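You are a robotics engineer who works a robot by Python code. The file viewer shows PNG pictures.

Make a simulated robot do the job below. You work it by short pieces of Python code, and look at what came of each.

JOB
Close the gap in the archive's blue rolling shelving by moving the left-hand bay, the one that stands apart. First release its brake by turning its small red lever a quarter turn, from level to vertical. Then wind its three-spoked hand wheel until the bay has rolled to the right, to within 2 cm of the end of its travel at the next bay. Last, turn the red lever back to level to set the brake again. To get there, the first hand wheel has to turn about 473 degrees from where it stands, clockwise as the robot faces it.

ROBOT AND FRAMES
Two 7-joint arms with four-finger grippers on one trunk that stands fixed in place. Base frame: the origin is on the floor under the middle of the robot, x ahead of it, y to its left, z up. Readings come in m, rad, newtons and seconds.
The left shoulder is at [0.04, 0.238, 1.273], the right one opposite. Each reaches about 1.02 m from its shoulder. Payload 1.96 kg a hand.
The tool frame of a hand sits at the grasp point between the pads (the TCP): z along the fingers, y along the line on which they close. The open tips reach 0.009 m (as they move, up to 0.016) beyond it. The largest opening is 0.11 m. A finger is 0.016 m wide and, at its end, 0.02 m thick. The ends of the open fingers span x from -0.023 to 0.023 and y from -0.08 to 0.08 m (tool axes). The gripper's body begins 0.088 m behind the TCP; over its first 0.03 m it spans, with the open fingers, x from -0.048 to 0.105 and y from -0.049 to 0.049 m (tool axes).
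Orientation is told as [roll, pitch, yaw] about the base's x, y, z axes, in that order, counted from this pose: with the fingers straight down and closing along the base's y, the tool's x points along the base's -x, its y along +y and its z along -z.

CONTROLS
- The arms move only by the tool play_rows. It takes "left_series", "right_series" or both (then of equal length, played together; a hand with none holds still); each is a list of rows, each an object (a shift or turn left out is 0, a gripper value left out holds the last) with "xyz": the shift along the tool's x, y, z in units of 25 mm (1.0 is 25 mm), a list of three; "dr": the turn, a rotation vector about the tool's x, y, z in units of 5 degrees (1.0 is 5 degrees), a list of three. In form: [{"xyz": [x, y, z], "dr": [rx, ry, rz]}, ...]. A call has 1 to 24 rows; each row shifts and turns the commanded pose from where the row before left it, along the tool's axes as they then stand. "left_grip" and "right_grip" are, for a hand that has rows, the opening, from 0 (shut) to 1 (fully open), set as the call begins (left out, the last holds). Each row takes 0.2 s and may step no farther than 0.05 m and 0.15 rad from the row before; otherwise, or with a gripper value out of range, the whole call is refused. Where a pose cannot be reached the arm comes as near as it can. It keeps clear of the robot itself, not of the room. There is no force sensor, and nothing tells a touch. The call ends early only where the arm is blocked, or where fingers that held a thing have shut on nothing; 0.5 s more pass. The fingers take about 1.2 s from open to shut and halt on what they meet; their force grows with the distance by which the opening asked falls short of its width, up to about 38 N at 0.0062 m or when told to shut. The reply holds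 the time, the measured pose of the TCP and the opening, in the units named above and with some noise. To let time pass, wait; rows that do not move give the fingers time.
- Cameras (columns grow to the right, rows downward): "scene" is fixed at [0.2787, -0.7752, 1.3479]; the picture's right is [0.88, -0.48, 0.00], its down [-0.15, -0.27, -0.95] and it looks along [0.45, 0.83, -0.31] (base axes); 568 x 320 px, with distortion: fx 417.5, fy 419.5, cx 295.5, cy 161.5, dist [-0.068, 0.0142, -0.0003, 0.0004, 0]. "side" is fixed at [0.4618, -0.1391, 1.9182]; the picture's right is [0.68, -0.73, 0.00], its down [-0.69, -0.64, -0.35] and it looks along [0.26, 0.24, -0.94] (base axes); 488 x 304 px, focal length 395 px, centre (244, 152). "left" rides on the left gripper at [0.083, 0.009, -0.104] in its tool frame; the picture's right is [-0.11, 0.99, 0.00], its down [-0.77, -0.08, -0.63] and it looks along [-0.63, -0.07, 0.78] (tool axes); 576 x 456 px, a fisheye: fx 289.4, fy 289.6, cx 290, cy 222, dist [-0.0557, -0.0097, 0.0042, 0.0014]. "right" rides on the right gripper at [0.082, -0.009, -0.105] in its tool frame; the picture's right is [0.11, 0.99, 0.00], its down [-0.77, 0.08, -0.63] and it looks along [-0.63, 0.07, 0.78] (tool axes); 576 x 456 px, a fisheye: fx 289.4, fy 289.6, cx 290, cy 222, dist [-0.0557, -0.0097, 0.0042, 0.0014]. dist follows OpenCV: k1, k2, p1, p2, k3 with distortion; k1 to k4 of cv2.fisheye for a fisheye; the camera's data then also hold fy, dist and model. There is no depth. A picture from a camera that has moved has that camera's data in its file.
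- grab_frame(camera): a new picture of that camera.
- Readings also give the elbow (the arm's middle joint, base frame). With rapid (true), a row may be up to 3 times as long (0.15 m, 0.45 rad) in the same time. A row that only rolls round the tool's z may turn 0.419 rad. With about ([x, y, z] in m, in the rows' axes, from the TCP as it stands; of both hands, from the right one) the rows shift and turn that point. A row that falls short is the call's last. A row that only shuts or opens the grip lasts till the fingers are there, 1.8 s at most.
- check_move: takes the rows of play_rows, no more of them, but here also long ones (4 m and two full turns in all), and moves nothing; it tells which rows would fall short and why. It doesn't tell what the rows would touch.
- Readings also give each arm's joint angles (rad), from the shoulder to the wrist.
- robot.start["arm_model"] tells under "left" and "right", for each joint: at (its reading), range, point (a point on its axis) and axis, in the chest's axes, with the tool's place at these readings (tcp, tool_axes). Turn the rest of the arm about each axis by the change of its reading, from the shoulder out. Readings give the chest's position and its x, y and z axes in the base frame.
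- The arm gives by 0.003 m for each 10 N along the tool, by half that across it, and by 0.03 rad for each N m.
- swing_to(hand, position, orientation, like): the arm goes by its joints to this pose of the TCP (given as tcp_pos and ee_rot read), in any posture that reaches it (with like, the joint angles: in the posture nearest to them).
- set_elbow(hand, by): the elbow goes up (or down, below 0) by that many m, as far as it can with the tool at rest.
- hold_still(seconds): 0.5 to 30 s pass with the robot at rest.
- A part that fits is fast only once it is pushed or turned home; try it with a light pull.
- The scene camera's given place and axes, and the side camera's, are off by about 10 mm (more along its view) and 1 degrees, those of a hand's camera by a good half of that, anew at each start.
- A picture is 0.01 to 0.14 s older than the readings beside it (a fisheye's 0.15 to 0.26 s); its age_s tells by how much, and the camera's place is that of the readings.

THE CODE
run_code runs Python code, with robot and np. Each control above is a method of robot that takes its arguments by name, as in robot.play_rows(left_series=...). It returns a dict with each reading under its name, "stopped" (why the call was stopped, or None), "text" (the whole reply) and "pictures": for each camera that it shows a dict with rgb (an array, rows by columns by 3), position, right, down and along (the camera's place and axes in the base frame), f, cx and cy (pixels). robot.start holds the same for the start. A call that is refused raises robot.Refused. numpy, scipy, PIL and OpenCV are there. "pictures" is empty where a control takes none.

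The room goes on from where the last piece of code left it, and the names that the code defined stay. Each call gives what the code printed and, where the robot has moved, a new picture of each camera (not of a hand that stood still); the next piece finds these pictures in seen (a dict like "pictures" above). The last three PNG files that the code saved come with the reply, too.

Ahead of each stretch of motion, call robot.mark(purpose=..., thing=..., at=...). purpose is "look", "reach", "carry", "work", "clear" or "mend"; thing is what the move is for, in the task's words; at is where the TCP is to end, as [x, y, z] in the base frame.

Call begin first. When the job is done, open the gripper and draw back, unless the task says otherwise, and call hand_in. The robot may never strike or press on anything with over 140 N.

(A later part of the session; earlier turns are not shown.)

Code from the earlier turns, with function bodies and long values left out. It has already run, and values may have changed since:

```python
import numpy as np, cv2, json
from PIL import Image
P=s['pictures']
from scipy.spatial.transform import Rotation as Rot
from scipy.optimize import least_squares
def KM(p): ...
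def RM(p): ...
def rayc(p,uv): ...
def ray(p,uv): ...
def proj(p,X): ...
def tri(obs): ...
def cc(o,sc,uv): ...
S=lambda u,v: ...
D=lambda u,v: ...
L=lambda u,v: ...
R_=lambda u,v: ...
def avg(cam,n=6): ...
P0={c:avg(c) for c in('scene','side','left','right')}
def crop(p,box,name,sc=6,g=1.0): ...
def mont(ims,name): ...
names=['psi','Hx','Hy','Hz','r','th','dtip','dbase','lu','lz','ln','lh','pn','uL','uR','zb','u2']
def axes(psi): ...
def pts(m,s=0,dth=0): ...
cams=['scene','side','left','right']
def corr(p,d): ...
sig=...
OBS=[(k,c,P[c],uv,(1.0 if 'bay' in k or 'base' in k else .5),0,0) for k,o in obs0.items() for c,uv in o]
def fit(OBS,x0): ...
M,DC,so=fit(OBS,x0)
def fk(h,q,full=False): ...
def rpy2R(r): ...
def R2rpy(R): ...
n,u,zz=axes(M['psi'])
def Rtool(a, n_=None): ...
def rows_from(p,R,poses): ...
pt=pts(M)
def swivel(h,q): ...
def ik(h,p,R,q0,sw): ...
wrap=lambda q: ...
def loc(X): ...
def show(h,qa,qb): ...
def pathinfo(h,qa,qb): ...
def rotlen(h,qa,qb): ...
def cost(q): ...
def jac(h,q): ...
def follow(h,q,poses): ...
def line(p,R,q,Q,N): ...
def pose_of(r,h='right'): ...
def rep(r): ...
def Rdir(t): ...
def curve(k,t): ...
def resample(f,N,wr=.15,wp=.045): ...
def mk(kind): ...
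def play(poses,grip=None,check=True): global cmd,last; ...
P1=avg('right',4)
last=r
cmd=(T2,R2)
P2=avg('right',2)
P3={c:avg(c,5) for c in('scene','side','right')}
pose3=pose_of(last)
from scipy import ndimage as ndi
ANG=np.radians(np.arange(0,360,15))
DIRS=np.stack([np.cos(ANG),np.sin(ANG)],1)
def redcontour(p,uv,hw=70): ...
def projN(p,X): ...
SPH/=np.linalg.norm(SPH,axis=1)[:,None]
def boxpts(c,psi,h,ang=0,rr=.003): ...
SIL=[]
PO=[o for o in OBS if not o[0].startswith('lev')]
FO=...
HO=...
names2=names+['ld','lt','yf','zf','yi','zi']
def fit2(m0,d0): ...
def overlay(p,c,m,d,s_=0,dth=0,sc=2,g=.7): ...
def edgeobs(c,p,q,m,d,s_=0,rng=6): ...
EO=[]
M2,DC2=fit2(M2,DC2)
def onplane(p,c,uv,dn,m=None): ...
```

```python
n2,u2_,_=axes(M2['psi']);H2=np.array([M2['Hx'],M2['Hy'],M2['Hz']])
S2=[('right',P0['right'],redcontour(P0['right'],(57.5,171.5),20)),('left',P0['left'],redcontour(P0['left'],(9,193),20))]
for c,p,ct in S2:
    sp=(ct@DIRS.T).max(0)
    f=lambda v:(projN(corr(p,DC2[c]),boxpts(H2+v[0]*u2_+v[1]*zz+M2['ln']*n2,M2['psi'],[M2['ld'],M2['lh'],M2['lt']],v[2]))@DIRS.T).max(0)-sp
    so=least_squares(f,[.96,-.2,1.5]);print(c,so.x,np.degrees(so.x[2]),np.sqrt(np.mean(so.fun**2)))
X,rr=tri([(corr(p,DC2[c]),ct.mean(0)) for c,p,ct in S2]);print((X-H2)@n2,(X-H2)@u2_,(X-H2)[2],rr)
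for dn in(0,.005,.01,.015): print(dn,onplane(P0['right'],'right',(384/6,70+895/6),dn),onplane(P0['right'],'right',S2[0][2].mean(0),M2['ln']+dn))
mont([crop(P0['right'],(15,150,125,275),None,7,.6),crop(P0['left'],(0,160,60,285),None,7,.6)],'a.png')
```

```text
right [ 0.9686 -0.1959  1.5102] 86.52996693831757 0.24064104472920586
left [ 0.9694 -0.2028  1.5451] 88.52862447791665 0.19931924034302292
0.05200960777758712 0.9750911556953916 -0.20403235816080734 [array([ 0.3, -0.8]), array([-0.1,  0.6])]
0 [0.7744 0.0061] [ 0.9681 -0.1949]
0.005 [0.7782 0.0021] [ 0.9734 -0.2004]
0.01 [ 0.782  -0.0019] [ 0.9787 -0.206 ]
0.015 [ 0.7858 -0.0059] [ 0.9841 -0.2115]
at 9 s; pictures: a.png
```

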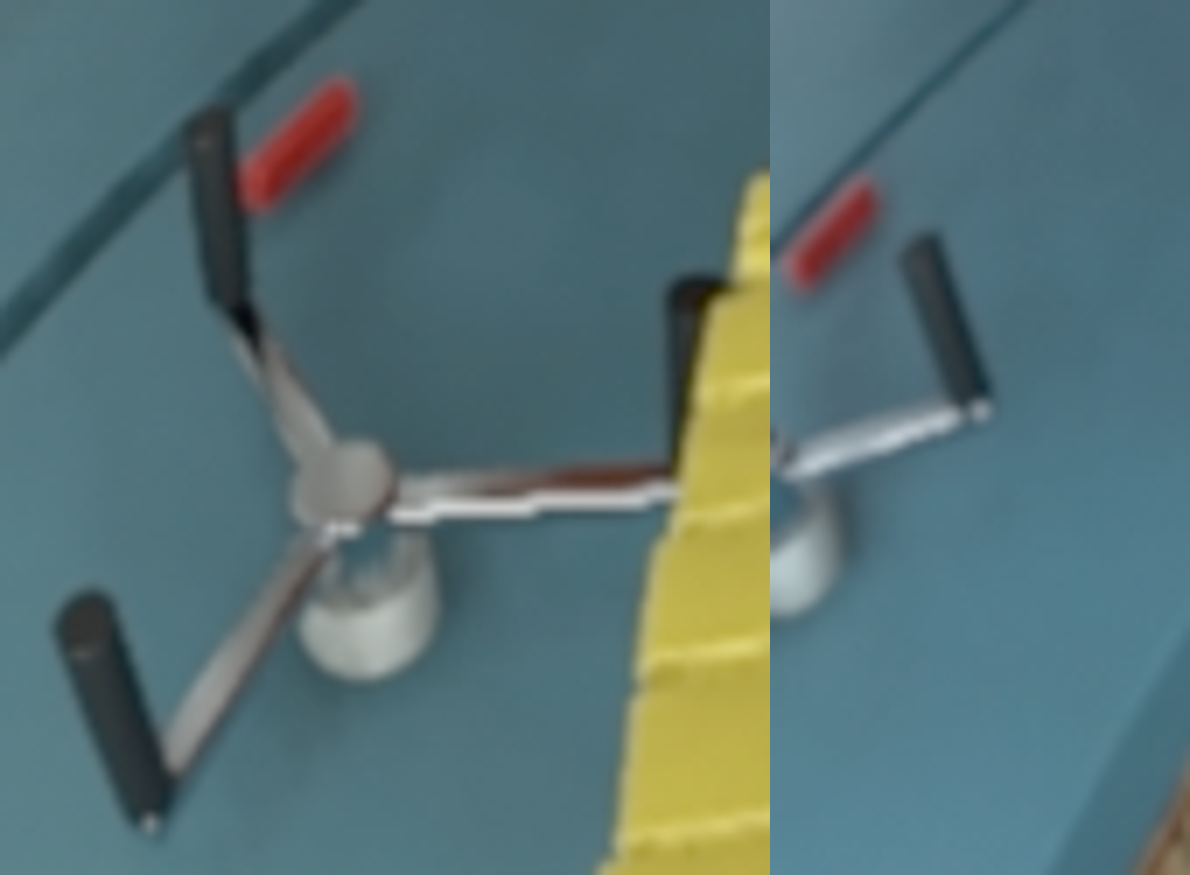

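```python
_pts=pts
def pts(m,s=0,dth=0):
    o=_pts(m,s,dth)
    if 'g23' in m:
        n_,u_,z_=axes(m['psi']);H=np.array([m['Hx'],m['Hy'],m['Hz']]);W=m['uR']-m['uL']
        o['hub2']=H+(m['u2']-m['uL'])*u_;o['lev2']=o['hub2']+(m['lu']+m['pd'])*u_+(m['lz']+m['pd'])*z_+m['ln']*n_
        o['bay2BR']=o['bay2BL']+W*u_;o['bay3BL']=o['bay2BR']+m['g23']*u_;o['bay3BR']=o['bay3BL']+W*u_
    return o
names2=names+['ld','lt','yf','zf','yi','zi','g23','pd']
PO=[o for o in PO if o[0] not in('hub2','lev2','bay2BR','bay3BL','bay3BR')]
for k,c,uv,w in(('hub2','right',(15+343/7,150+485/7),.6),('lev2','right',S2[0][2].mean(0),.5),('lev2','left',S2[1][2].mean(0),.5),('bay2BR','right',(858/6,70+150/6),.8),('bay3BL','right',(822/6,70+146/6),.8),('bay3BR','right',(432/6,70+74/6),.8),('bay3BL','left',(268/3,80+111/3),1.),('bay3BR','left',(120/3,80+123/3),1.)):
    PO.append((k,c,P0[c],uv,w,0,0))
M2,DC2=fit2(dict(M2,g23=.03,pd=.03),DC2);pt=pts(M2);print(pt['lev'],M2['u2']-M2['uR'])
```

```text
[0.77, 0.4, 0.63, 0.45, 0.85]
{'psi': (-0.3407, 0.002), 'Hx': (0.8162, 0.0009), 'Hy': (0.0261, 0.0008), 'Hz': (1.0458, 0.0007), 'r': (0.1385, 0.0005), 'th': (0.9275, 0.0032), 'dtip': (-0.069, 0.0007), 'dbase': (0.0074, 0.0011), 'lu': (0.1692, 0.0008), 'lz': (-0.2358, 0.0006), 'ln': (0.0466, 0.0008), 'lh': (0.0383, 0.0004), 'pn': (0.0625, 0.0012), 'uL': (-0.2652, 0.0018), 'uR': (0.2677, 0.001), 'zb': (0.0332, 0.0059), 'u2': (0.5114, 0.0025), 'ld': (0.0106, 0.0005), 'lt': (0.0073, 0.0003), 'yf': (0.0345, 0.0012), 'zf': (0.0164, 0.001), 'yi': (0.0241, 0.0005), 'zi': (0.0128, 0.0011), 'g23': (0.0332, 0.0056), 'pd': (0.0312, 0.0015)}
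{'scene': array([ 0.0067, -0.0026,  0.0157,  0.0017, -0.0023,  0.0102]), 'side': array([ 0.    , -0.0036,  0.0174,  0.0039, -0.0074, -0.0067]), 'left': array([-0.0006,  0.0001,  0.0006,  0.0016,  0.0054,  0.0081]), 'right': array([-0.0002, -0.0055,  0.0048, -0.0028, -0.0016, -0.0048])}
[ 0.8036 -0.149   0.81  ] 0.24368725142686276
at 9 s; pictures: none, as the robot has not moved
```

```python
n,u,zz=axes(M2['psi']);H0=pt['hub'];Rg=Rtool(0)
G=pt['lev']-.0045*n
def lerp(a,b,ts):
    w=Rot.from_matrix(a[1].T@b[1]).as_rotvec();return [(a[0]+(b[0]-a[0])*t,a[1]@Rot.from_rotvec(w*t).as_matrix()) for t in ts]
robot.mark(purpose='reach',thing='red brake lever',at=G.tolist())
r=play(lerp(cmd,(G,Rg),[.25,.55,.8,.94,1]))
P4={c:avg(c,2) for c in('scene','side','right')}
mont([crop(P4['scene'],(320,250,410,320),None,8,.6),crop(P4['side'],(285,180,365,250),None,8,.6)],'a.png')
crop(P4['right'],(190,110,400,290),'b.png',4,.6)
```

```text
None t 10.7 [0.7994, -0.1484, 0.8094] [-1.574, -0.001, 1.228] w 0.0464 [0.604, 0.075, -0.866, 0.922, -0.922, -1.145, 0.609] [0.31, -0.2477, 0.9196]
  err n,u,z mm [ 0.4  0.9 -0.6] deg [ 0.06  0.18 -0.12]
at 11 s; pictures: scene, right, side, a.png, b.png
```

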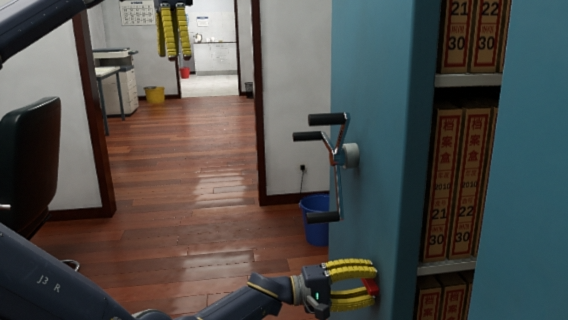

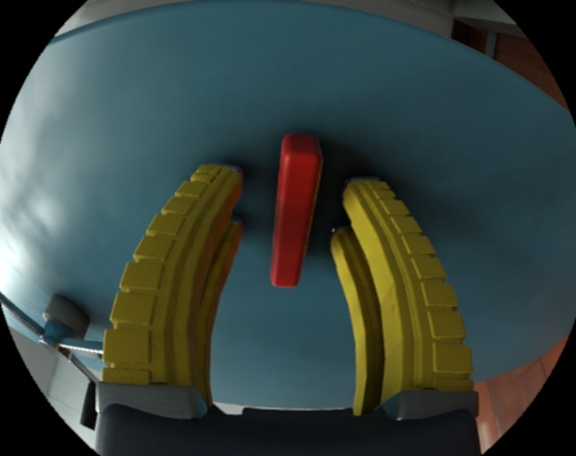

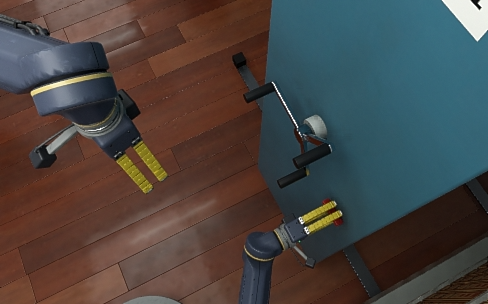

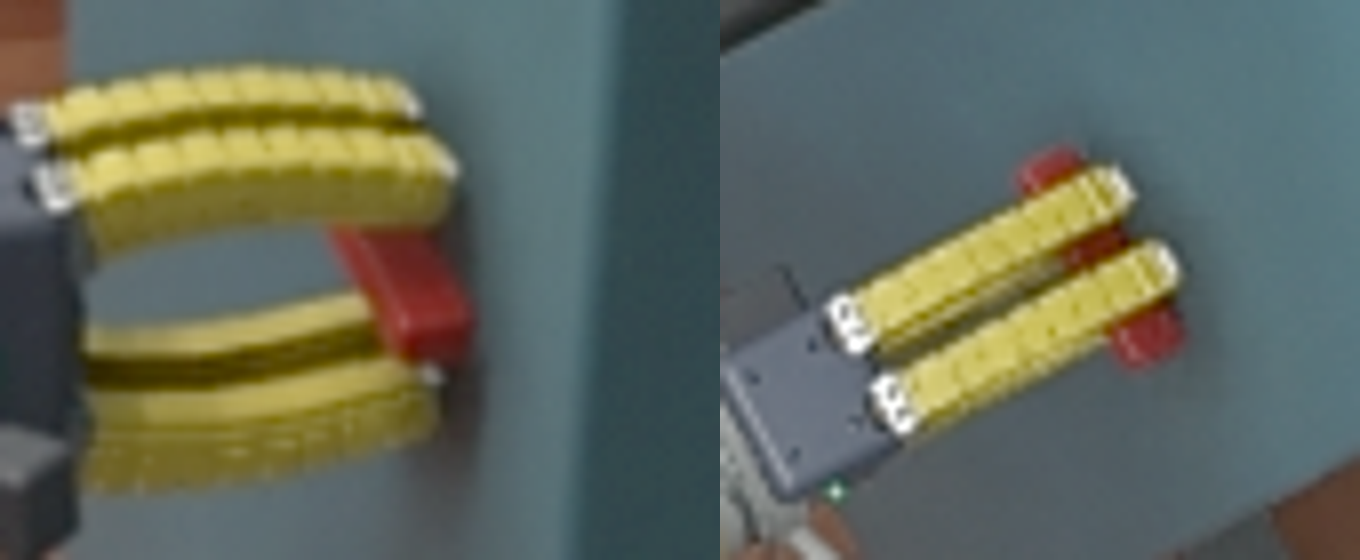

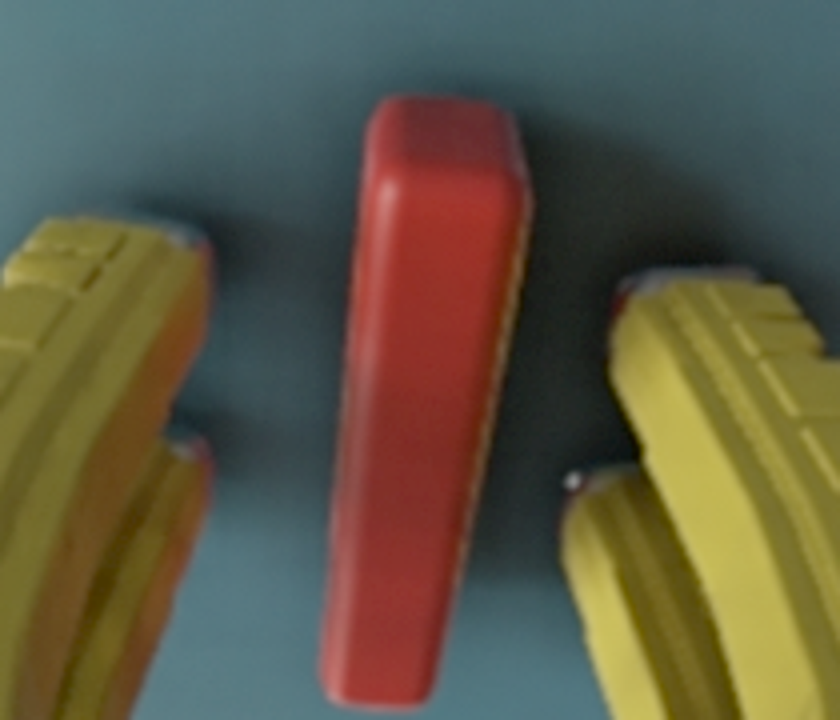

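```python
piv=G+.0305*u
def levpose(a,piv): # a: degrees clockwise from level
    t=np.radians(a);return piv+.0305*(-np.cos(t)*u+np.sin(t)*zz),Rtool(-a)
def levfit(p,c,guess,ang):
    pc=corr(p,DC2[c]);ct=redcontour(p,projN(pc,guess)[0],110 if c=='right' else 30);sp=(ct@DIRS.T).max(0)
    f=lambda v:(projN(pc,boxpts(H0+v[0]*u+v[1]*zz+M2['ln']*n,M2['psi'],[M2['ld'],M2['lh'],M2['lt']],-v[2]))@DIRS.T).max(0)-sp
    l=loc(guess);so=least_squares(f,[l[1],l[2],np.radians(ang)],x_scale=[.01,.01,.2]);print(c,'lever u,z',so.x[:2],'cw deg',round(np.degrees(so.x[2]),1),'rms',round(np.sqrt(np.mean(so.fun**2)),2));return so.x
levfit(P4['right'],'right',pt['lev'],0)
r=play([cmd],.07)
robot.mark(purpose='work',thing='red brake lever',at=levpose(90,piv)[0].tolist())
r=play([levpose(a,piv) for a in(3,8,14)])
p=robot.grab_frame(camera='right')['pictures']['right'];levfit(p,'right',cmd[0],14);print(loc(cmd[0]))
```

```text
right lever u,z [ 0.1718 -0.2359] cw deg -0.6 rms 1.75
None t 12.3 [0.7992, -0.1459, 0.8091] [-1.572, -0.001, 1.228] w 0.0132 [0.602, 0.075, -0.864, 0.925, -0.922, -1.145, 0.606] [0.31, -0.2477, 0.9196]
  err n,u,z mm [-0.6 -1.4 -0.9] deg [ 0.06  0.07 -0.12]
None t 13.4 [0.8, -0.147, 0.8175] [-1.573, -0.241, 1.232] w 0.0133 [0.585, 0.072, -0.817, 0.96, -0.946, -1.121, 0.799] [0.3039, -0.247, 0.9146]
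  err n,u,z mm [ 0.5 -1.6  0.1] deg [-0.19  0.12  0.08]
right lever u,z [ 0.1716 -0.2291] cw deg 13.4 rms 0.93
[ 0.0421  0.1702 -0.2284]
at 13 s; pictures: scene, right, side
```

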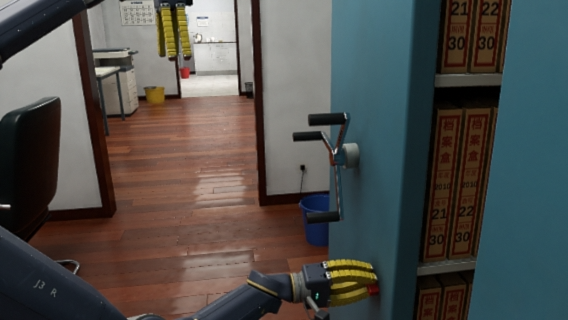

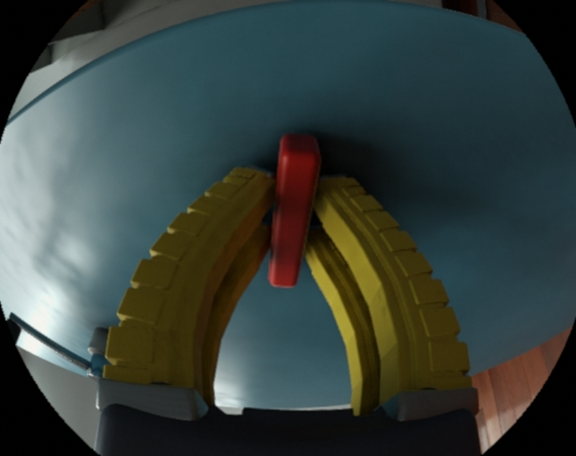

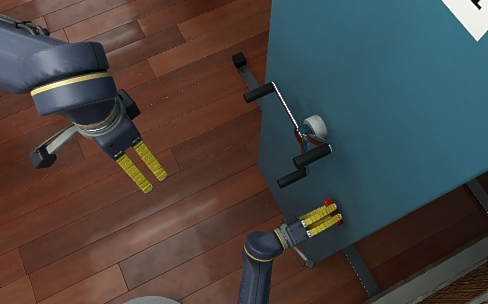

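```python
robot.mark(purpose='work',thing='red brake lever',at=levpose(90,piv)[0].tolist())
r=play([levpose(a,piv) for a in(20,28,36,44,52,60,68,76,83,88,90)])
p=robot.grab_frame(camera='right')['pictures']['right'];levfit(p,'right',cmd[0],90);print(loc(cmd[0]))
```

```text
None t 16.1 [0.7883, -0.1754, 0.8395] [-2.702, -1.569, 2.361] w 0.0133 [0.476, 0.065, -0.576, 1.127, -1.072, -0.963, 1.911] [0.2672, -0.2485, 0.8934]
  err n,u,z mm [-1.1 -0.5 -1. ] deg [-0.04  0.09 -0.02]
right lever u,z [ 0.2003 -0.2023] cw deg 90.4 rms 3.91
[ 0.0421  0.1997 -0.2053]
at 16 s; pictures: scene, right, side
```

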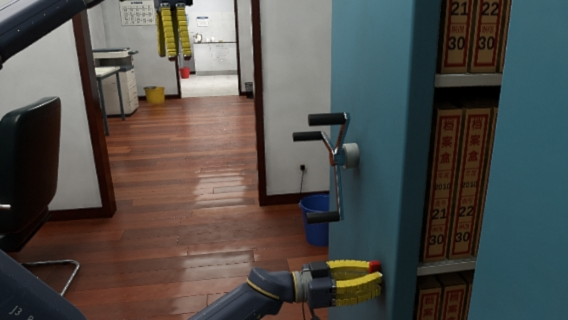

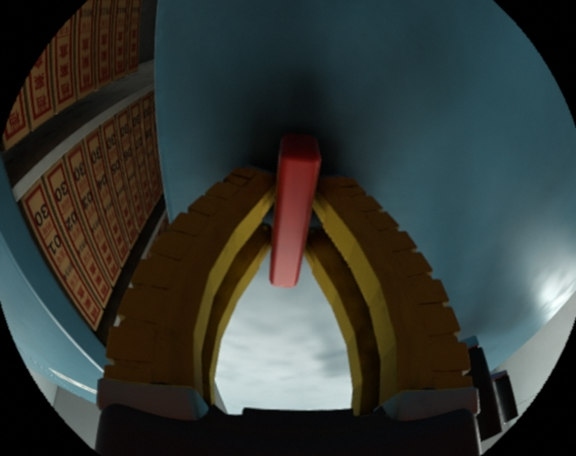

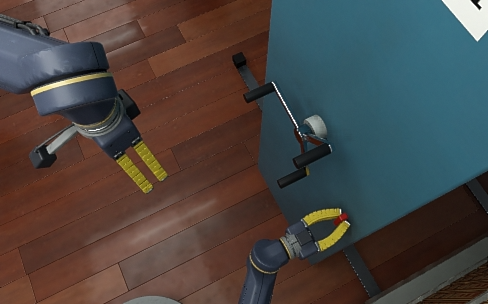

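```python
W_=lambda a,b,c:H0+a*n+b*u+c*zz
Rd=Rtool(-90);GN=-.035
def hpos(th,k,s0=0): t=M2['th']-np.radians(th);return W_(GN,s0+k*th+M2['r']*np.cos(t),M2['r']*np.sin(t))
k0=.215/473
b=loc(hpos(0,k0));print(b)
from scipy.interpolate import PchipInterpolator
def smooth(wps,N):
    wps=np.array(wps);d=np.r_[0,np.cumsum(np.linalg.norm(np.diff(wps,axis=0),axis=1))];cs=PchipInterpolator(d,wps)
    t=np.linspace(0,1,N+1)[1:];e=.45*t+.55*(.5-.5*np.cos(np.pi*t));return cs(e*d[-1])
l0=loc(cmd[0])
way=smooth([l0,[0,l0[1],l0[2]+.005],[-.06,.185,-.125],[-.11,.135,.01],[-.118,b[1]+.012,b[2]-.022],[-.095,b[1],b[2]],b],17)
print(way,np.linalg.norm(np.diff(way,axis=0),axis=1).max())
toB=[(W_(*w),Rd) for w in way]
print(robot.check_move(right_series=rows_from(*cmd,toB[3::4]+[(hpos(t,k0),Rd) for t in np.linspace(0,490,19)]))['text'])
for c in('scene','side'): overlay(seen[c],c,M2,DC2).save(c+'.png')
```

```text
[-0.035   0.0831  0.1109]
[[ 0.026   0.1997 -0.2045]
 [ 0.0071  0.1997 -0.2018]
 [-0.0113  0.1992 -0.1951]
 [-0.03    0.196  -0.1763]
 [-0.0479  0.1902 -0.1478]
 [-0.0635  0.1833 -0.1183]
 [-0.0783  0.1742 -0.0882]
 [-0.0919  0.1624 -0.0559]
 [-0.1029  0.149  -0.0227]
 [-0.11    0.135   0.0099]
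 [-0.1145  0.1196  0.0423]
 [-0.1174  0.1039  0.0723]
 [-0.1151  0.0908  0.0968]
 [-0.0928  0.0831  0.1109]
 [-0.072   0.0831  0.1109]
 [-0.0521  0.0831  0.1109]
 [-0.035   0.0831  0.1109]] 0.037489916976298665
every row is in reach
at 16 s; pictures: scene, side, scene.png, side.png
```

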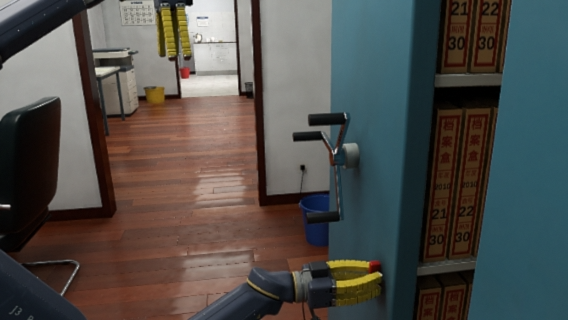

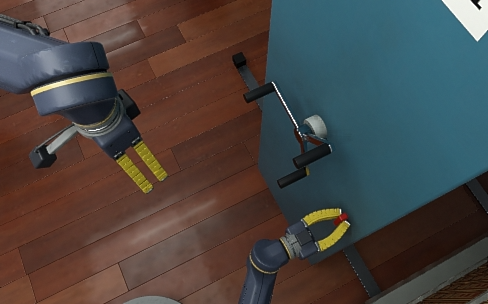

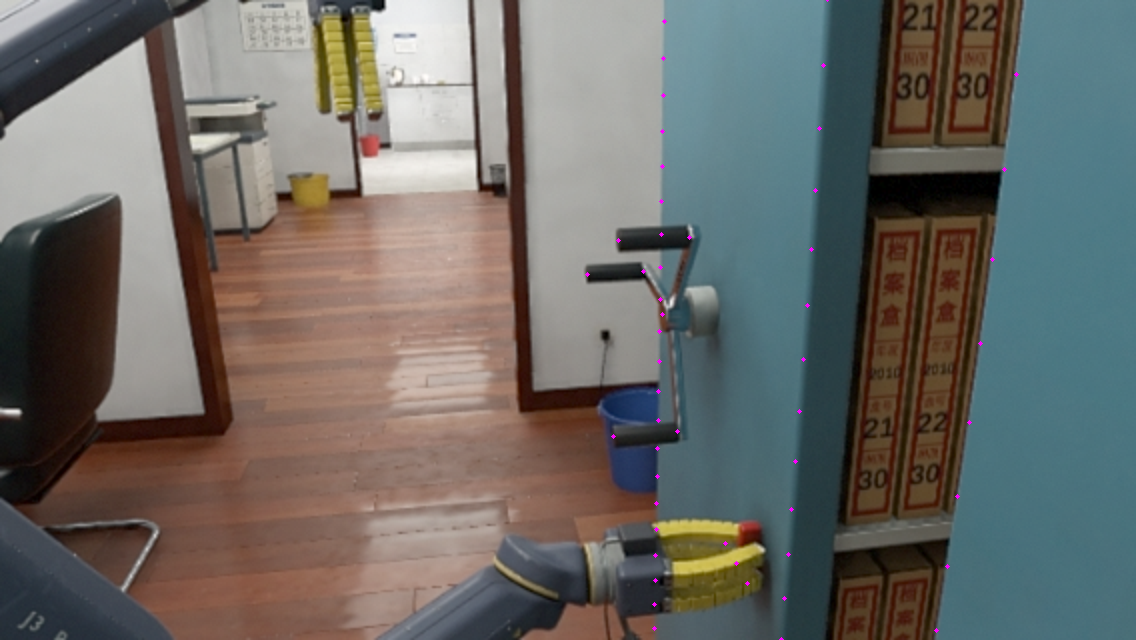

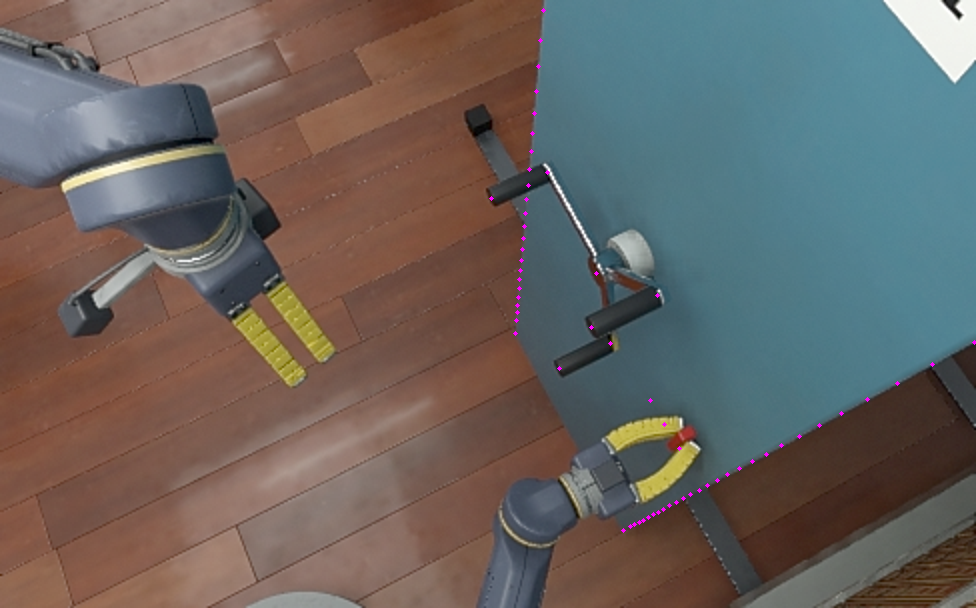

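```python
robot.mark(purpose='clear',thing='red brake lever',at=cmd[0].tolist())
r=play([cmd],.46)
robot.mark(purpose='reach',thing='hand wheel handle',at=toB[-1][0].tolist())
r=play(toB)
P5={c:avg(c,3) for c in('scene','side','right','left')};pose5=pose_of(last)
for c in('scene','side','left'): levfit(P5[c],c,levpose(90,piv)[0]+.0045*n,90)
overlay(P5['right'],'right',M2,DC2,g=.5).save('a.png')
mont([crop(P5['scene'],(260,85,370,165),None,6,.6),crop(P5['side'],(260,120,350,200),None,6,.6)],'b.png')
```

```text
None t 17.0 [0.7889, -0.1764, 0.8392] [-3.015, -1.569, 2.677] w 0.0512 [0.475, 0.066, -0.576, 1.131, -1.07, -0.962, 1.909] [0.2681, -0.2487, 0.8926]
  err n,u,z mm [-0.2  0.3 -1.3] deg [-0.01  0.1   0.15]
None t 20.9 [0.7558, -0.04, 1.1556] [-2.894, -1.569, 2.551] w 0.0512 [0.677, -0.162, -0.574, 1.663, -0.513, -1.456, 1.21] [0.3343, -0.1491, 0.9495]
  err n,u,z mm [ 0.1 -0.6 -1. ] deg [-0.03  0.1  -0.13]
scene lever u,z [ 0.2011 -0.206 ] cw deg 88.9 rms 0.41
side lever u,z [ 0.1987 -0.2071] cw deg 90.0 rms 0.17
Traceback (most recent call last):
  File "code32", line 7, in <module>
    for c in('scene','side','left'): levfit(P5[c],c,levpose(90,piv)[0]+.0045*n,90)
                                     ~~~~~~^^^^^^^^^^^^^^^^^^^^^^^^^^^^^^^^^^^^^^^
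  File "code29", line 6, in levfit
    pc=corr(p,DC2[c]);ct=redcontour(p,projN(pc,guess)[0],110 if c=='right' else 30);sp=(ct@DIRS.T).max(0)
                         ~~~~~~~~~~^^^^^^^^^^^^^^^^^^^^^^^^^^^^^^^^^^^^^^^^^^^^^^^^
  File "code24", line 8, in redcontour
    lab,_=ndi.label(g>25);ids=lab[max(0,cy_-30):cy_+30,max(0,cx_-30):cx_+30];i=np.bincount(ids[ids>0]).argmax();mk_=lab==i
                                                                               ~~~~~~~~~~~~~~~~~~~~~~~~~~~~~~^^
ValueError: attempt to get argmax of an empty sequence
at 21 s; pictures: scene, right, side
```

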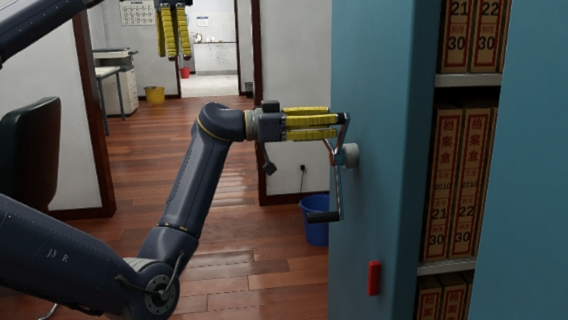

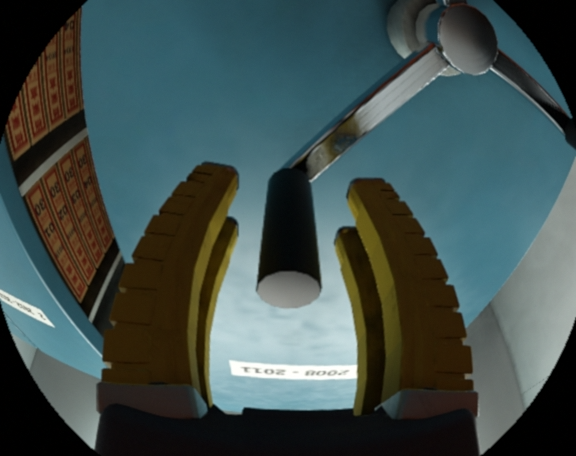

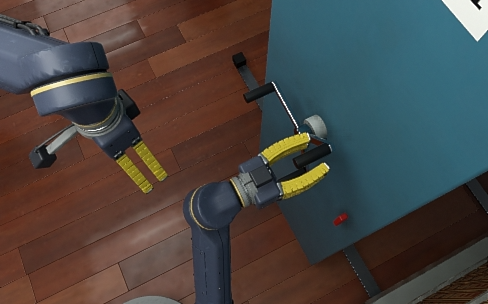

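```python
overlay(P5['right'],'right',M2,DC2,g=.5).save('a.png')
mont([crop(P5['right'],(245,255,335,325),None,6,.6),crop(P5['right'],(425,0,515,85),None,6,.6)],'b.png')
crop(P5['left'],(0,0,576,456),'c.png',2,.7)
a=onplane(P5['right'],'right',(288.6,288.7),M2['dtip']);h=onplane(P5['right'],'right',(467.5,39.5),0)
print(a,h,np.linalg.norm(a-h),np.degrees(np.arctan2(*(a-h)[::-1])),loc(pose5[0]))
print(onplane(P5['right'],'right',(256,288.7),M2['dtip'])-onplane(P5['right'],'right',(321.5,288.7),M2['dtip']))
```

```text
[0.0845 0.1114] [0.0057 0.0086] 0.1295130384839361 52.52531640084325 [-0.0349  0.0825  0.1098]
[0.0237 0.0028]
at 21 s; pictures: a.png, b.png, c.png
```

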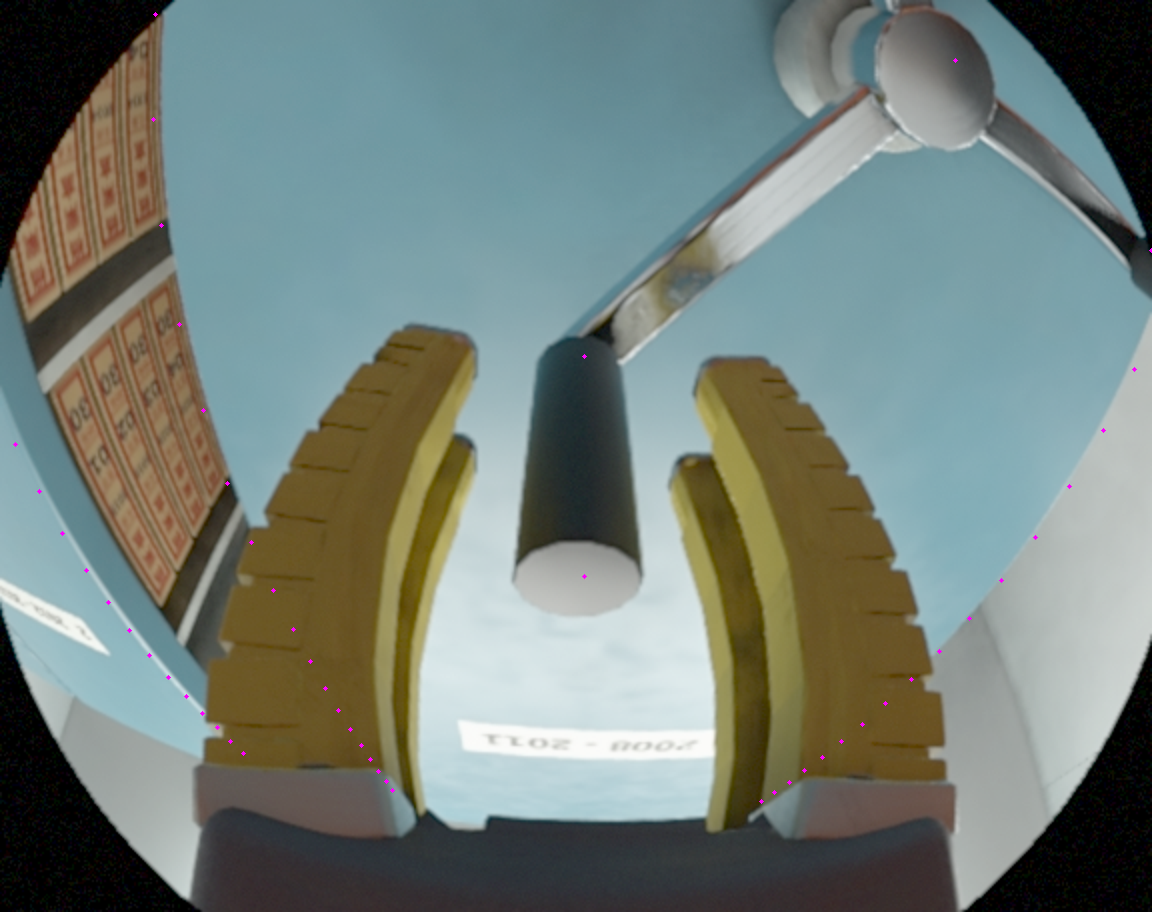

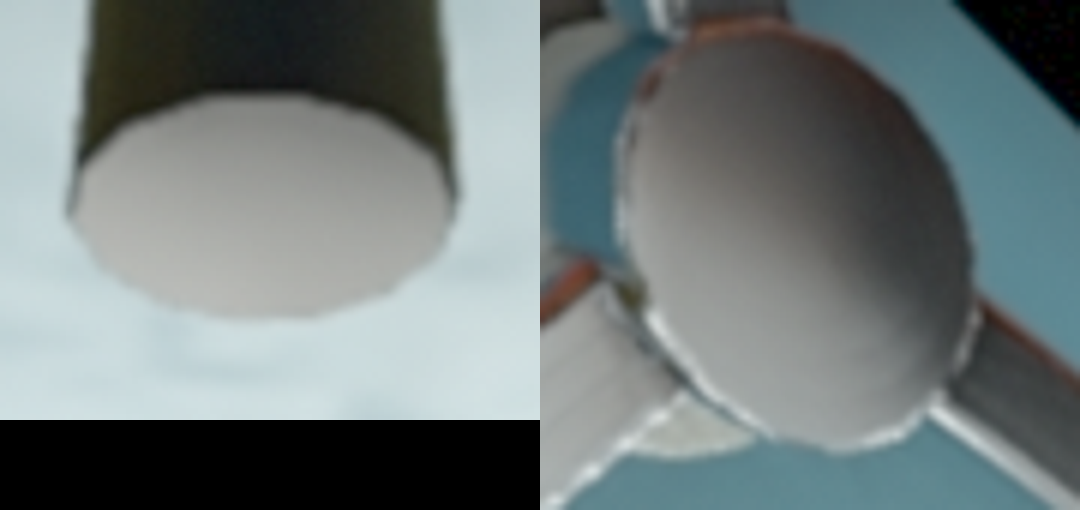

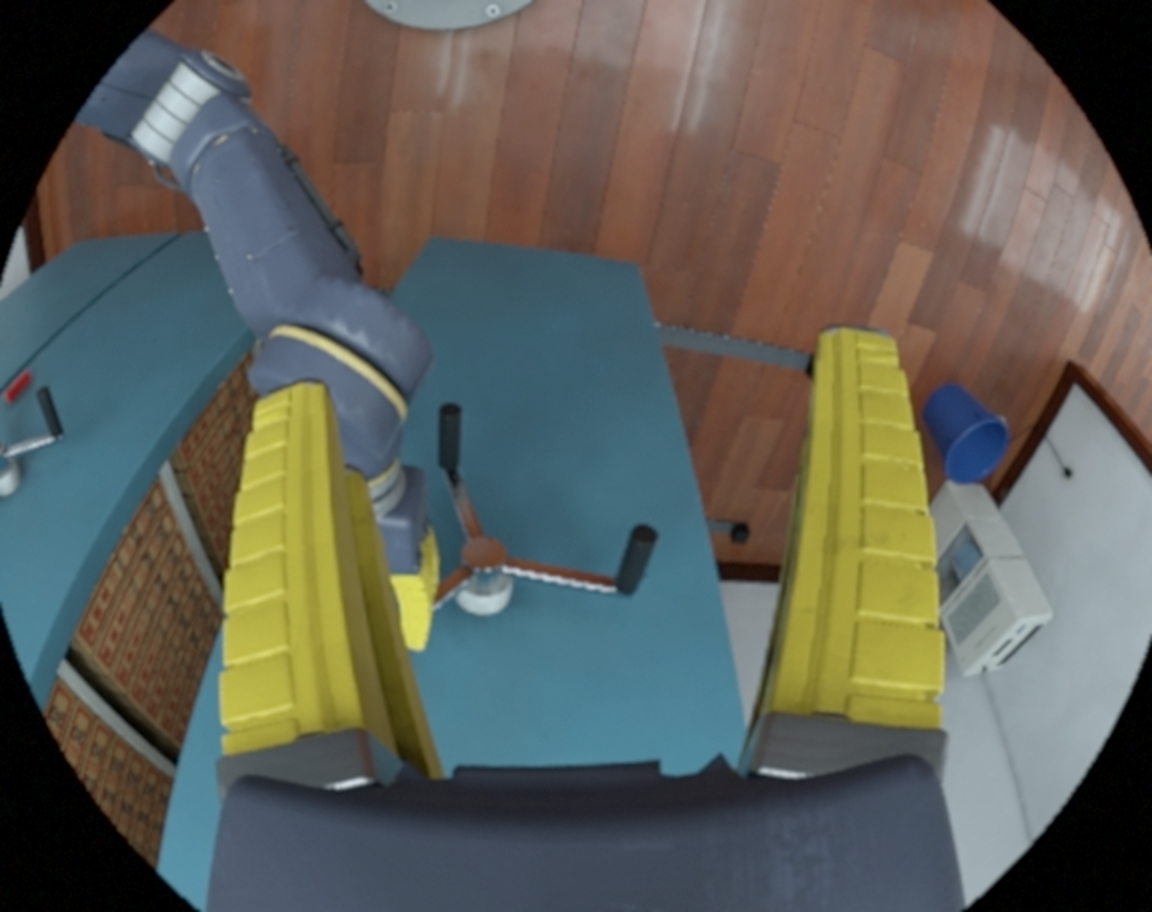

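```python
PO_b=list(PO);SIL_b=list(SIL);EO_b=list(EO);HO_b=list(HO)
PO=PO_b+[('hub','right',P5['right'],(425+(798-540)/6,237/6),.8,0,0),('Btip','right',P5['right'],(245+264/6,255+206/6),.8,0,0)]
for q in('uL','uR'):
    e=edgeobs('right',P5['right'],q,M2,DC2,rng=9);print(q,len(e))
    if len(e)>2: EO.append(('right',P5['right'],q,np.array([rayc(P5['right'],x) for x in e])))
M3,DC3=fit2(M2,DC2)
o=pts(M3)
for k,c,p,uv,w,_,_ in PO:
    if c=='right': print(k,np.round(p['position'],2),np.round(projN(corr(p,DC3[c]),o[k])[0]-uv,1))
print(pose5[1].T@(P5['right']['position']-pose5[0]),pose5[1].T@RM(P5['right']))
print(pose3[1].T@(P3['right']['position']-pose3[0]),pose3[1].T@RM(P3['right']))
overlay(P5['right'],'right',M3,DC3,g=.5).save('a.png')
```

```text
uL 7
uR 5
[1.07, 0.43, 0.83, 0.55, 0.77]
{'psi': (-0.3403, 0.0016), 'Hx': (0.816, 0.0008), 'Hy': (0.0252, 0.0005), 'Hz': (1.0482, 0.0005), 'r': (0.1392, 0.0005), 'th': (0.9265, 0.0028), 'dtip': (-0.0695, 0.0007), 'dbase': (0.0072, 0.0011), 'lu': (0.1699, 0.0007), 'lz': (-0.2376, 0.0005), 'ln': (0.0462, 0.0008), 'lh': (0.0388, 0.0004), 'pn': (0.0637, 0.0011), 'uL': (-0.2679, 0.0017), 'uR': (0.2694, 0.0009), 'zb': (0.0243, 0.0054), 'u2': (0.5133, 0.0024), 'ld': (0.0107, 0.0005), 'lt': (0.0074, 0.0003), 'yf': (0.0347, 0.0013), 'zf': (0.0162, 0.0011), 'yi': (0.025, 0.0004), 'zi': (0.0131, 0.001), 'g23': (0.0359, 0.0054), 'pd': (0.0309, 0.0015)}
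{'scene': array([ 0.0066, -0.0027,  0.0083,  0.0036, -0.0025,  0.0116]), 'side': array([-0.0002, -0.0033,  0.0104,  0.0042, -0.0075, -0.0052]), 'left': array([-0.0013,  0.0013, -0.004 ,  0.0024,  0.0063,  0.0086]), 'right': array([-0.0004, -0.0052,  0.0004, -0.0015, -0.0031, -0.0041])}
Btip [ 0.23 -0.2   1.44] [-0.7  0.1]
Bbase [ 0.23 -0.2   1.44] [ 0.1 -1. ]
Ctip [ 0.23 -0.2   1.44] [-0.1  0.7]
Cbase [ 0.23 -0.2   1.44] [-0.3  1.9]
hub [ 0.23 -0.2   1.44] [-0.1  1. ]
bayBL [ 0.23 -0.2   1.44] [0.8 0. ]
bayBR [ 0.23 -0.2   1.44] [ 0.3 -0.1]
bay2BL [ 0.23 -0.2   1.44] [ 1.3 -0.4]
Btip [ 0.51 -0.23  0.98] [ 0.3 -0.4]
Atip [ 0.51 -0.23  0.98] [-0.7  0.7]
Ctip [ 0.51 -0.23  0.98] [ 0.2 -0.3]
hub [ 0.51 -0.23  0.98] [ 0.2 -0. ]
hub [ 0.58 -0.16  0.81] [ 1.2 -1.4]
Atip [ 0.37 -0.14  1.22] [-2.7 -1.4]
Ctip [ 0.37 -0.14  1.22] [ 0.6 -0.7]
hub [ 0.37 -0.14  1.22] [ 0.1 -2.8]
hub2 [ 0.23 -0.2   1.44] [0.4 0.2]
lev2 [ 0.23 -0.2   1.44] [ 0.1 -0.4]
bay2BR [ 0.23 -0.2   1.44] [-0.2  0.3]
bay3BL [ 0.23 -0.2   1.44] [ 0.6 -0.2]
bay3BR [ 0.23 -0.2   1.44] [-0.1 -0.2]
hub [ 0.65 -0.01  1.08] [ 4.2 -2.7]
Btip [ 0.65 -0.01  1.08] [-0.3  0.6]
[ 0.0802 -0.01   -0.1054] [[ 0.1054 -0.772  -0.6268]
 [ 0.9945  0.0807  0.0677]
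 [-0.0017 -0.6304  0.7762]]
[ 0.0837 -0.008  -0.1063] [[ 0.1045 -0.7712 -0.628 ]
 [ 0.9945  0.0815  0.0654]
 [ 0.0007 -0.6314  0.7755]]
at 21 s; pictures: a.png
```

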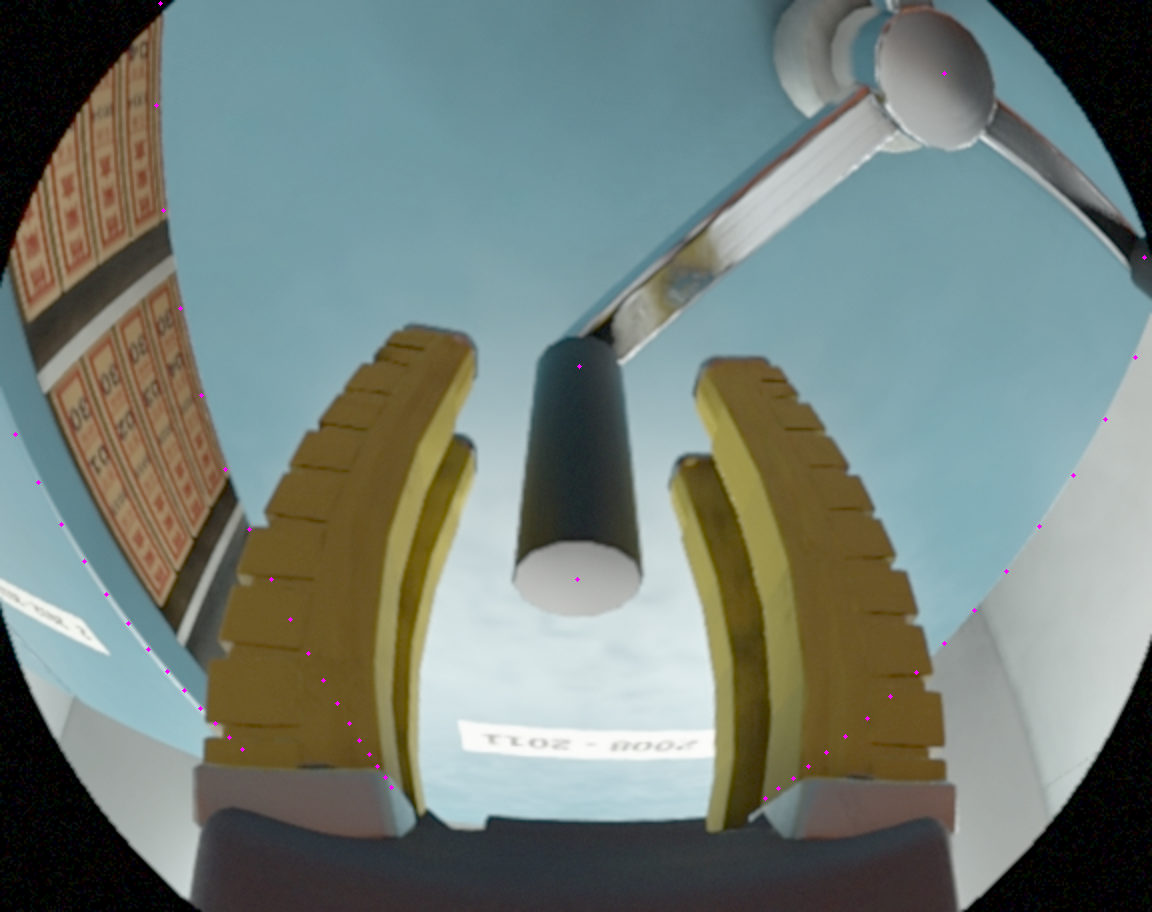

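```python
views=[P['right'],P0['right'],P1,P2,P3['right'],P4['right'],P5['right']];vid={id(p):max(0,i-1) for i,p in enumerate(views)}
ct=redcontour(P4['right'],projN(corr(P4['right'],DC2['right']),pt['lev'])[0],110);SIL=SIL_b+[('right',P4['right'],(ct@DIRS.T).max(0))]
def fit3(m0,d0,fs=.005):
    K=len(names2)
    def un(v): return dict(zip(names2,v)),{c:v[K+6*i:K+6*i+6] for i,c in enumerate(cams)},v[K+24:K+60].reshape(6,6),v[K+60:K+63],v[K+63]
    def res(v,parts=False):
        m,d,e,g,df=un(v);o=pts(m);n_,u_,z_=axes(m['psi']);cache={}
        def C(c,p):
            if id(p) not in cache:
                q=corr(p,d[c]+(e[vid[id(p)]] if c=='right' else 0))
                if c=='right': q['f']*=1+df;q['fy']*=1+df
                cache[id(p)]=q
            return cache[id(p)]
        r1=[(projN(C(c,p),o[k])[0]-uv)/w for k,c,p,uv,w,_,_ in PO]
        B=boxpts(o['lev'],m['psi'],[m['ld'],m['lh'],m['lt']])
        r2=[((projN(C(c,p),B)@DIRS.T).max(0)-sp)/1.2 for c,p,sp in SIL]
        r3=[(projN(C(c,p),g+ps[0]+ps[1]@[sx*.015,sy*m['yf'],m['zf']])[0]-uv)/w for c,p,ps,sx,sy,uv,w in FO]
        r3+=[(projN(C('right',P3['right']),g+pose3[0]+pose3[1]@[x,sy*m['yi'],m['zi']])[0]-uv)/3 for x,sy,uv in HO]
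        r4=[]
        for c,p,q,rc in EO:
            pc=C(c,p);X=o['hub']+m[q]*u_+m['pn']*n_;nn=np.cross(X-pc['position'],z_);nn/=np.linalg.norm(nn);r4.append((rc@RM(pc).T)@nn*p['f']/2)
        r5=[d[c]/sig[c] for c in cams]+[np.array([(m['zf']-.015)/.002,(m['zi']-.011)/.003,df/fs]),(e/[.0012,.0012,.0012,.002,.002,.002]).ravel(),g/.0008]
        R=[np.concatenate(a) for a in(r1,r2,r3,r4,r5)]
        return R if parts else np.concatenate(R)
    so=least_squares(res,[m0[k] for k in names2]+list(np.concatenate([d0[c] for c in cams]))+[0]*40,x_scale=.01)
    m,d,e,g,df=un(so.x);sd=np.sqrt(np.diag(np.linalg.inv(so.jac.T@so.jac)));R=res(so.x,True)
    print([round(float(np.sqrt(np.mean(a**2))),2) for a in R]);print({k:(round(a,4),round(b,4)) for k,a,b in zip(names2,so.x.tolist(),sd.tolist())});print(d,e,g,df,R[0][-4:]);return m,d
M3,DC3=fit3(M3,DC3,1e-4)
o=pts(M3);print('B',loc(o['Btip']),'hub',loc(o['hub']),'lev',loc(o['lev']),'cmd',loc(cmd[0]))
```

```text
[0.65, 0.4, 0.59, 0.32, 0.68]
{'psi': (-0.3437, 0.0019), 'Hx': (0.8159, 0.0012), 'Hy': (0.0249, 0.0008), 'Hz': (1.049, 0.0007), 'r': (0.1395, 0.0005), 'th': (0.9257, 0.0027), 'dtip': (-0.0697, 0.0006), 'dbase': (0.0071, 0.001), 'lu': (0.1699, 0.0008), 'lz': (-0.2385, 0.0008), 'ln': (0.047, 0.0008), 'lh': (0.0386, 0.0004), 'pn': (0.0629, 0.0011), 'uL': (-0.2672, 0.0018), 'uR': (0.2692, 0.0011), 'zb': (0.0259, 0.006), 'u2': (0.5138, 0.0024), 'ld': (0.0108, 0.0005), 'lt': (0.0074, 0.0002), 'yf': (0.0345, 0.001), 'zf': (0.0158, 0.0012), 'yi': (0.0245, 0.0008), 'zi': (0.012, 0.0017), 'g23': (0.0337, 0.0052), 'pd': (0.0309, 0.0014)}
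{'scene': array([ 0.0024, -0.0041,  0.0065,  0.0025,  0.0014,  0.0104]), 'side': array([-0.0009, -0.0038,  0.0094,  0.0039, -0.0068, -0.0042]), 'left': array([-0.    ,  0.002 , -0.004 ,  0.0027,  0.0039,  0.0107]), 'right': array([-0.0002, -0.0046, -0.0003,  0.001 , -0.0049, -0.0027])} [[ 0.0004  0.0007  0.0001 -0.0017  0.0014  0.0026]
 [-0.0001 -0.0016  0.0001  0.0007 -0.0006 -0.0027]
 [ 0.0001 -0.0001  0.     -0.001  -0.0005 -0.0008]
 [ 0.0003 -0.0006  0.0018  0.0016 -0.0002 -0.0005]
 [-0.0003  0.0007  0.0002 -0.0002 -0.0003  0.0006]
 [-0.0003  0.0004 -0.0023  0.0008 -0.0003  0.0006]] [-0.0002 -0.0012 -0.0002] -3.2570693846813237e-06 [ 1.1734 -0.2703 -0.4938 -0.0121]
B [-0.0698  0.0849  0.1147] hub [0.0001 0.0012 0.0032] lev [ 0.0466  0.1712 -0.2353] cmd [-0.035   0.0831  0.1109]
at 21 s; pictures: none, as the robot has not moved
```

```python
M2,DC2=M3,DC3;pt=pts(M2);n,u,zz=axes(M2['psi']);H0=pt['hub'];Rd=Rtool(-90)
L0={c:levfit(P5[c],c,W_(M2['ln'],.2,-.208),90) for c in('scene','side')}
robot.mark(purpose='reach',thing='hand wheel handle',at=hpos(0,k0).tolist())
r=play([(hpos(0,k0),Rd)]*3,.08)
print(r['right_grip_width'])
if r['right_grip_width']>.0105:
    robot.mark(purpose='work',thing='hand wheel',at=hpos(45,k0).tolist())
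    r=play([(hpos(t,k0),Rd) for t in(2,6,12,19,26,33,39,43,45)])
    P6={c:avg(c,3) for c in('scene','side','right')}
    for c in('scene','side'):
        try: print(levfit(P6[c],c,W_(M2['ln'],.2+45*k0,-.208),90)-L0[c],45*k0)
        except Exception as e: print(c,e)
```

```text
scene lever u,z [ 0.202  -0.2082] cw deg 89.0 rms 0.38
side lever u,z [ 0.1995 -0.2097] cw deg 90.0 rms 0.16
None t 22.3 [0.7536, -0.0398, 1.1613] [2.481, -1.567, -2.817] w 0.0116 [0.677, -0.162, -0.571, 1.676, -0.506, -1.457, 1.199] [0.3338, -0.1505, 0.9549]
  err n,u,z mm [-1.9 -1.9  0.9] deg [0.13 0.17 0.44]
0.0116
None t 24.5 [0.7294, -0.1091, 1.0726] [2.082, -1.556, -2.417] w 0.011 [0.51, 0.005, -0.579, 1.77, -0.543, -1.349, 1.293] [0.2781, -0.2215, 0.9027]
  err n,u,z mm [-1.3 -3.2  4.1] deg [0.74 0.41 0.5 ]
scene lever u,z [ 0.2221 -0.2076] cw deg 88.3 rms 0.4
[ 0.0201  0.0006 -0.0128] 0.020454545454545454
side lever u,z [ 0.2192 -0.2103] cw deg 90.1 rms 0.19
[ 0.0197 -0.0006  0.001 ] 0.020454545454545454
at 25 s; pictures: scene, right, side
```

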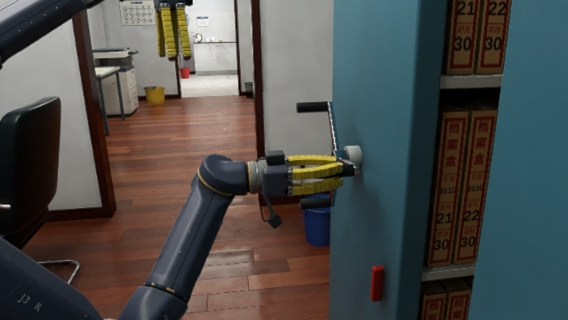

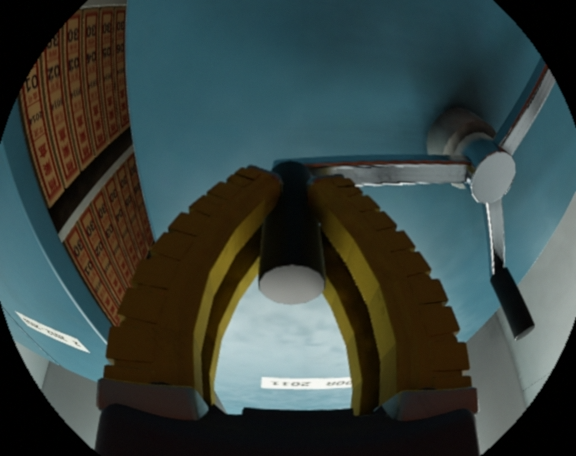

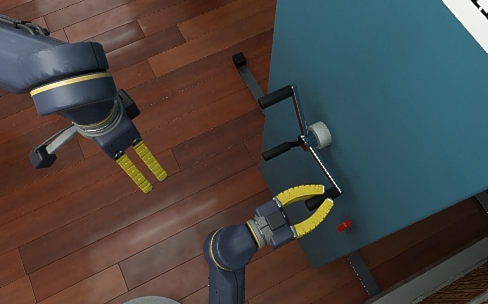

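```python
def ramp(a,b,v=10.):
    N=int(np.ceil(abs(b-a)/v))+2;w=np.ones(N);w[[0,-1]]=.3;w[[1,-2]]=.7;return a+(b-a)*np.cumsum(w)/w.sum()
def measure(sg):
    Pn={c:avg(c,3) for c in('scene','side')};out=[]
    for c in Pn:
        try: out.append((levfit(Pn[c],c,W_(M2['ln'],.2+sg,-.208),90)-L0[c])[0])
        except Exception as e: print(c,'no lever');out.append(np.nan)
    for c in Pn:
        for q in('uL','uR'):
            if c=='scene' and q=='uR': continue
            e=edgeobs(c,Pn[c],q,M2,DC2,sg)
            if len(e)>2: print(c,q,len(e),np.median([onplane(Pn[c],c,x,M2['pn'])[0] for x in e])-M2[q])
    print('bay shift',out,'hand',loc(pose_of(last)[0]));return Pn,out
k1=.00046
robot.mark(purpose='work',thing='hand wheel',at=hpos(235,k1,-.0015).tolist())
r=play([(hpos(t,k1,-.0015),Rd) for t in ramp(45,235)])
P7,o7=measure(235*k1);print(235*k1)
```

```text
None t 29.1 [0.7942, 0.0731, 1.0541] [0.938, -1.563, -1.269] w 0.011 [0.742, -0.288, -0.724, 1.152, -0.73, -1.386, 1.637] [0.3439, -0.094, 0.9791]
  err n,u,z mm [-1.7 -5.2  0.4] deg [ 0.36 -0.27  0.73]
scene lever u,z [ 0.3051 -0.2017] cw deg 102.0 rms 1.17
side lever u,z [ 0.3039 -0.2098] cw deg 90.0 rms 0.16
scene uL 12 0.10136573960538442
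side uL 16 0.10365709193802003
side uR 21 0.10339992693104105
bay shift [np.float64(0.10306675797856701), np.float64(0.1043315468325983)] hand [-0.0367 -0.038   0.0051]
0.1081
at 29 s; pictures: scene, right, side
```

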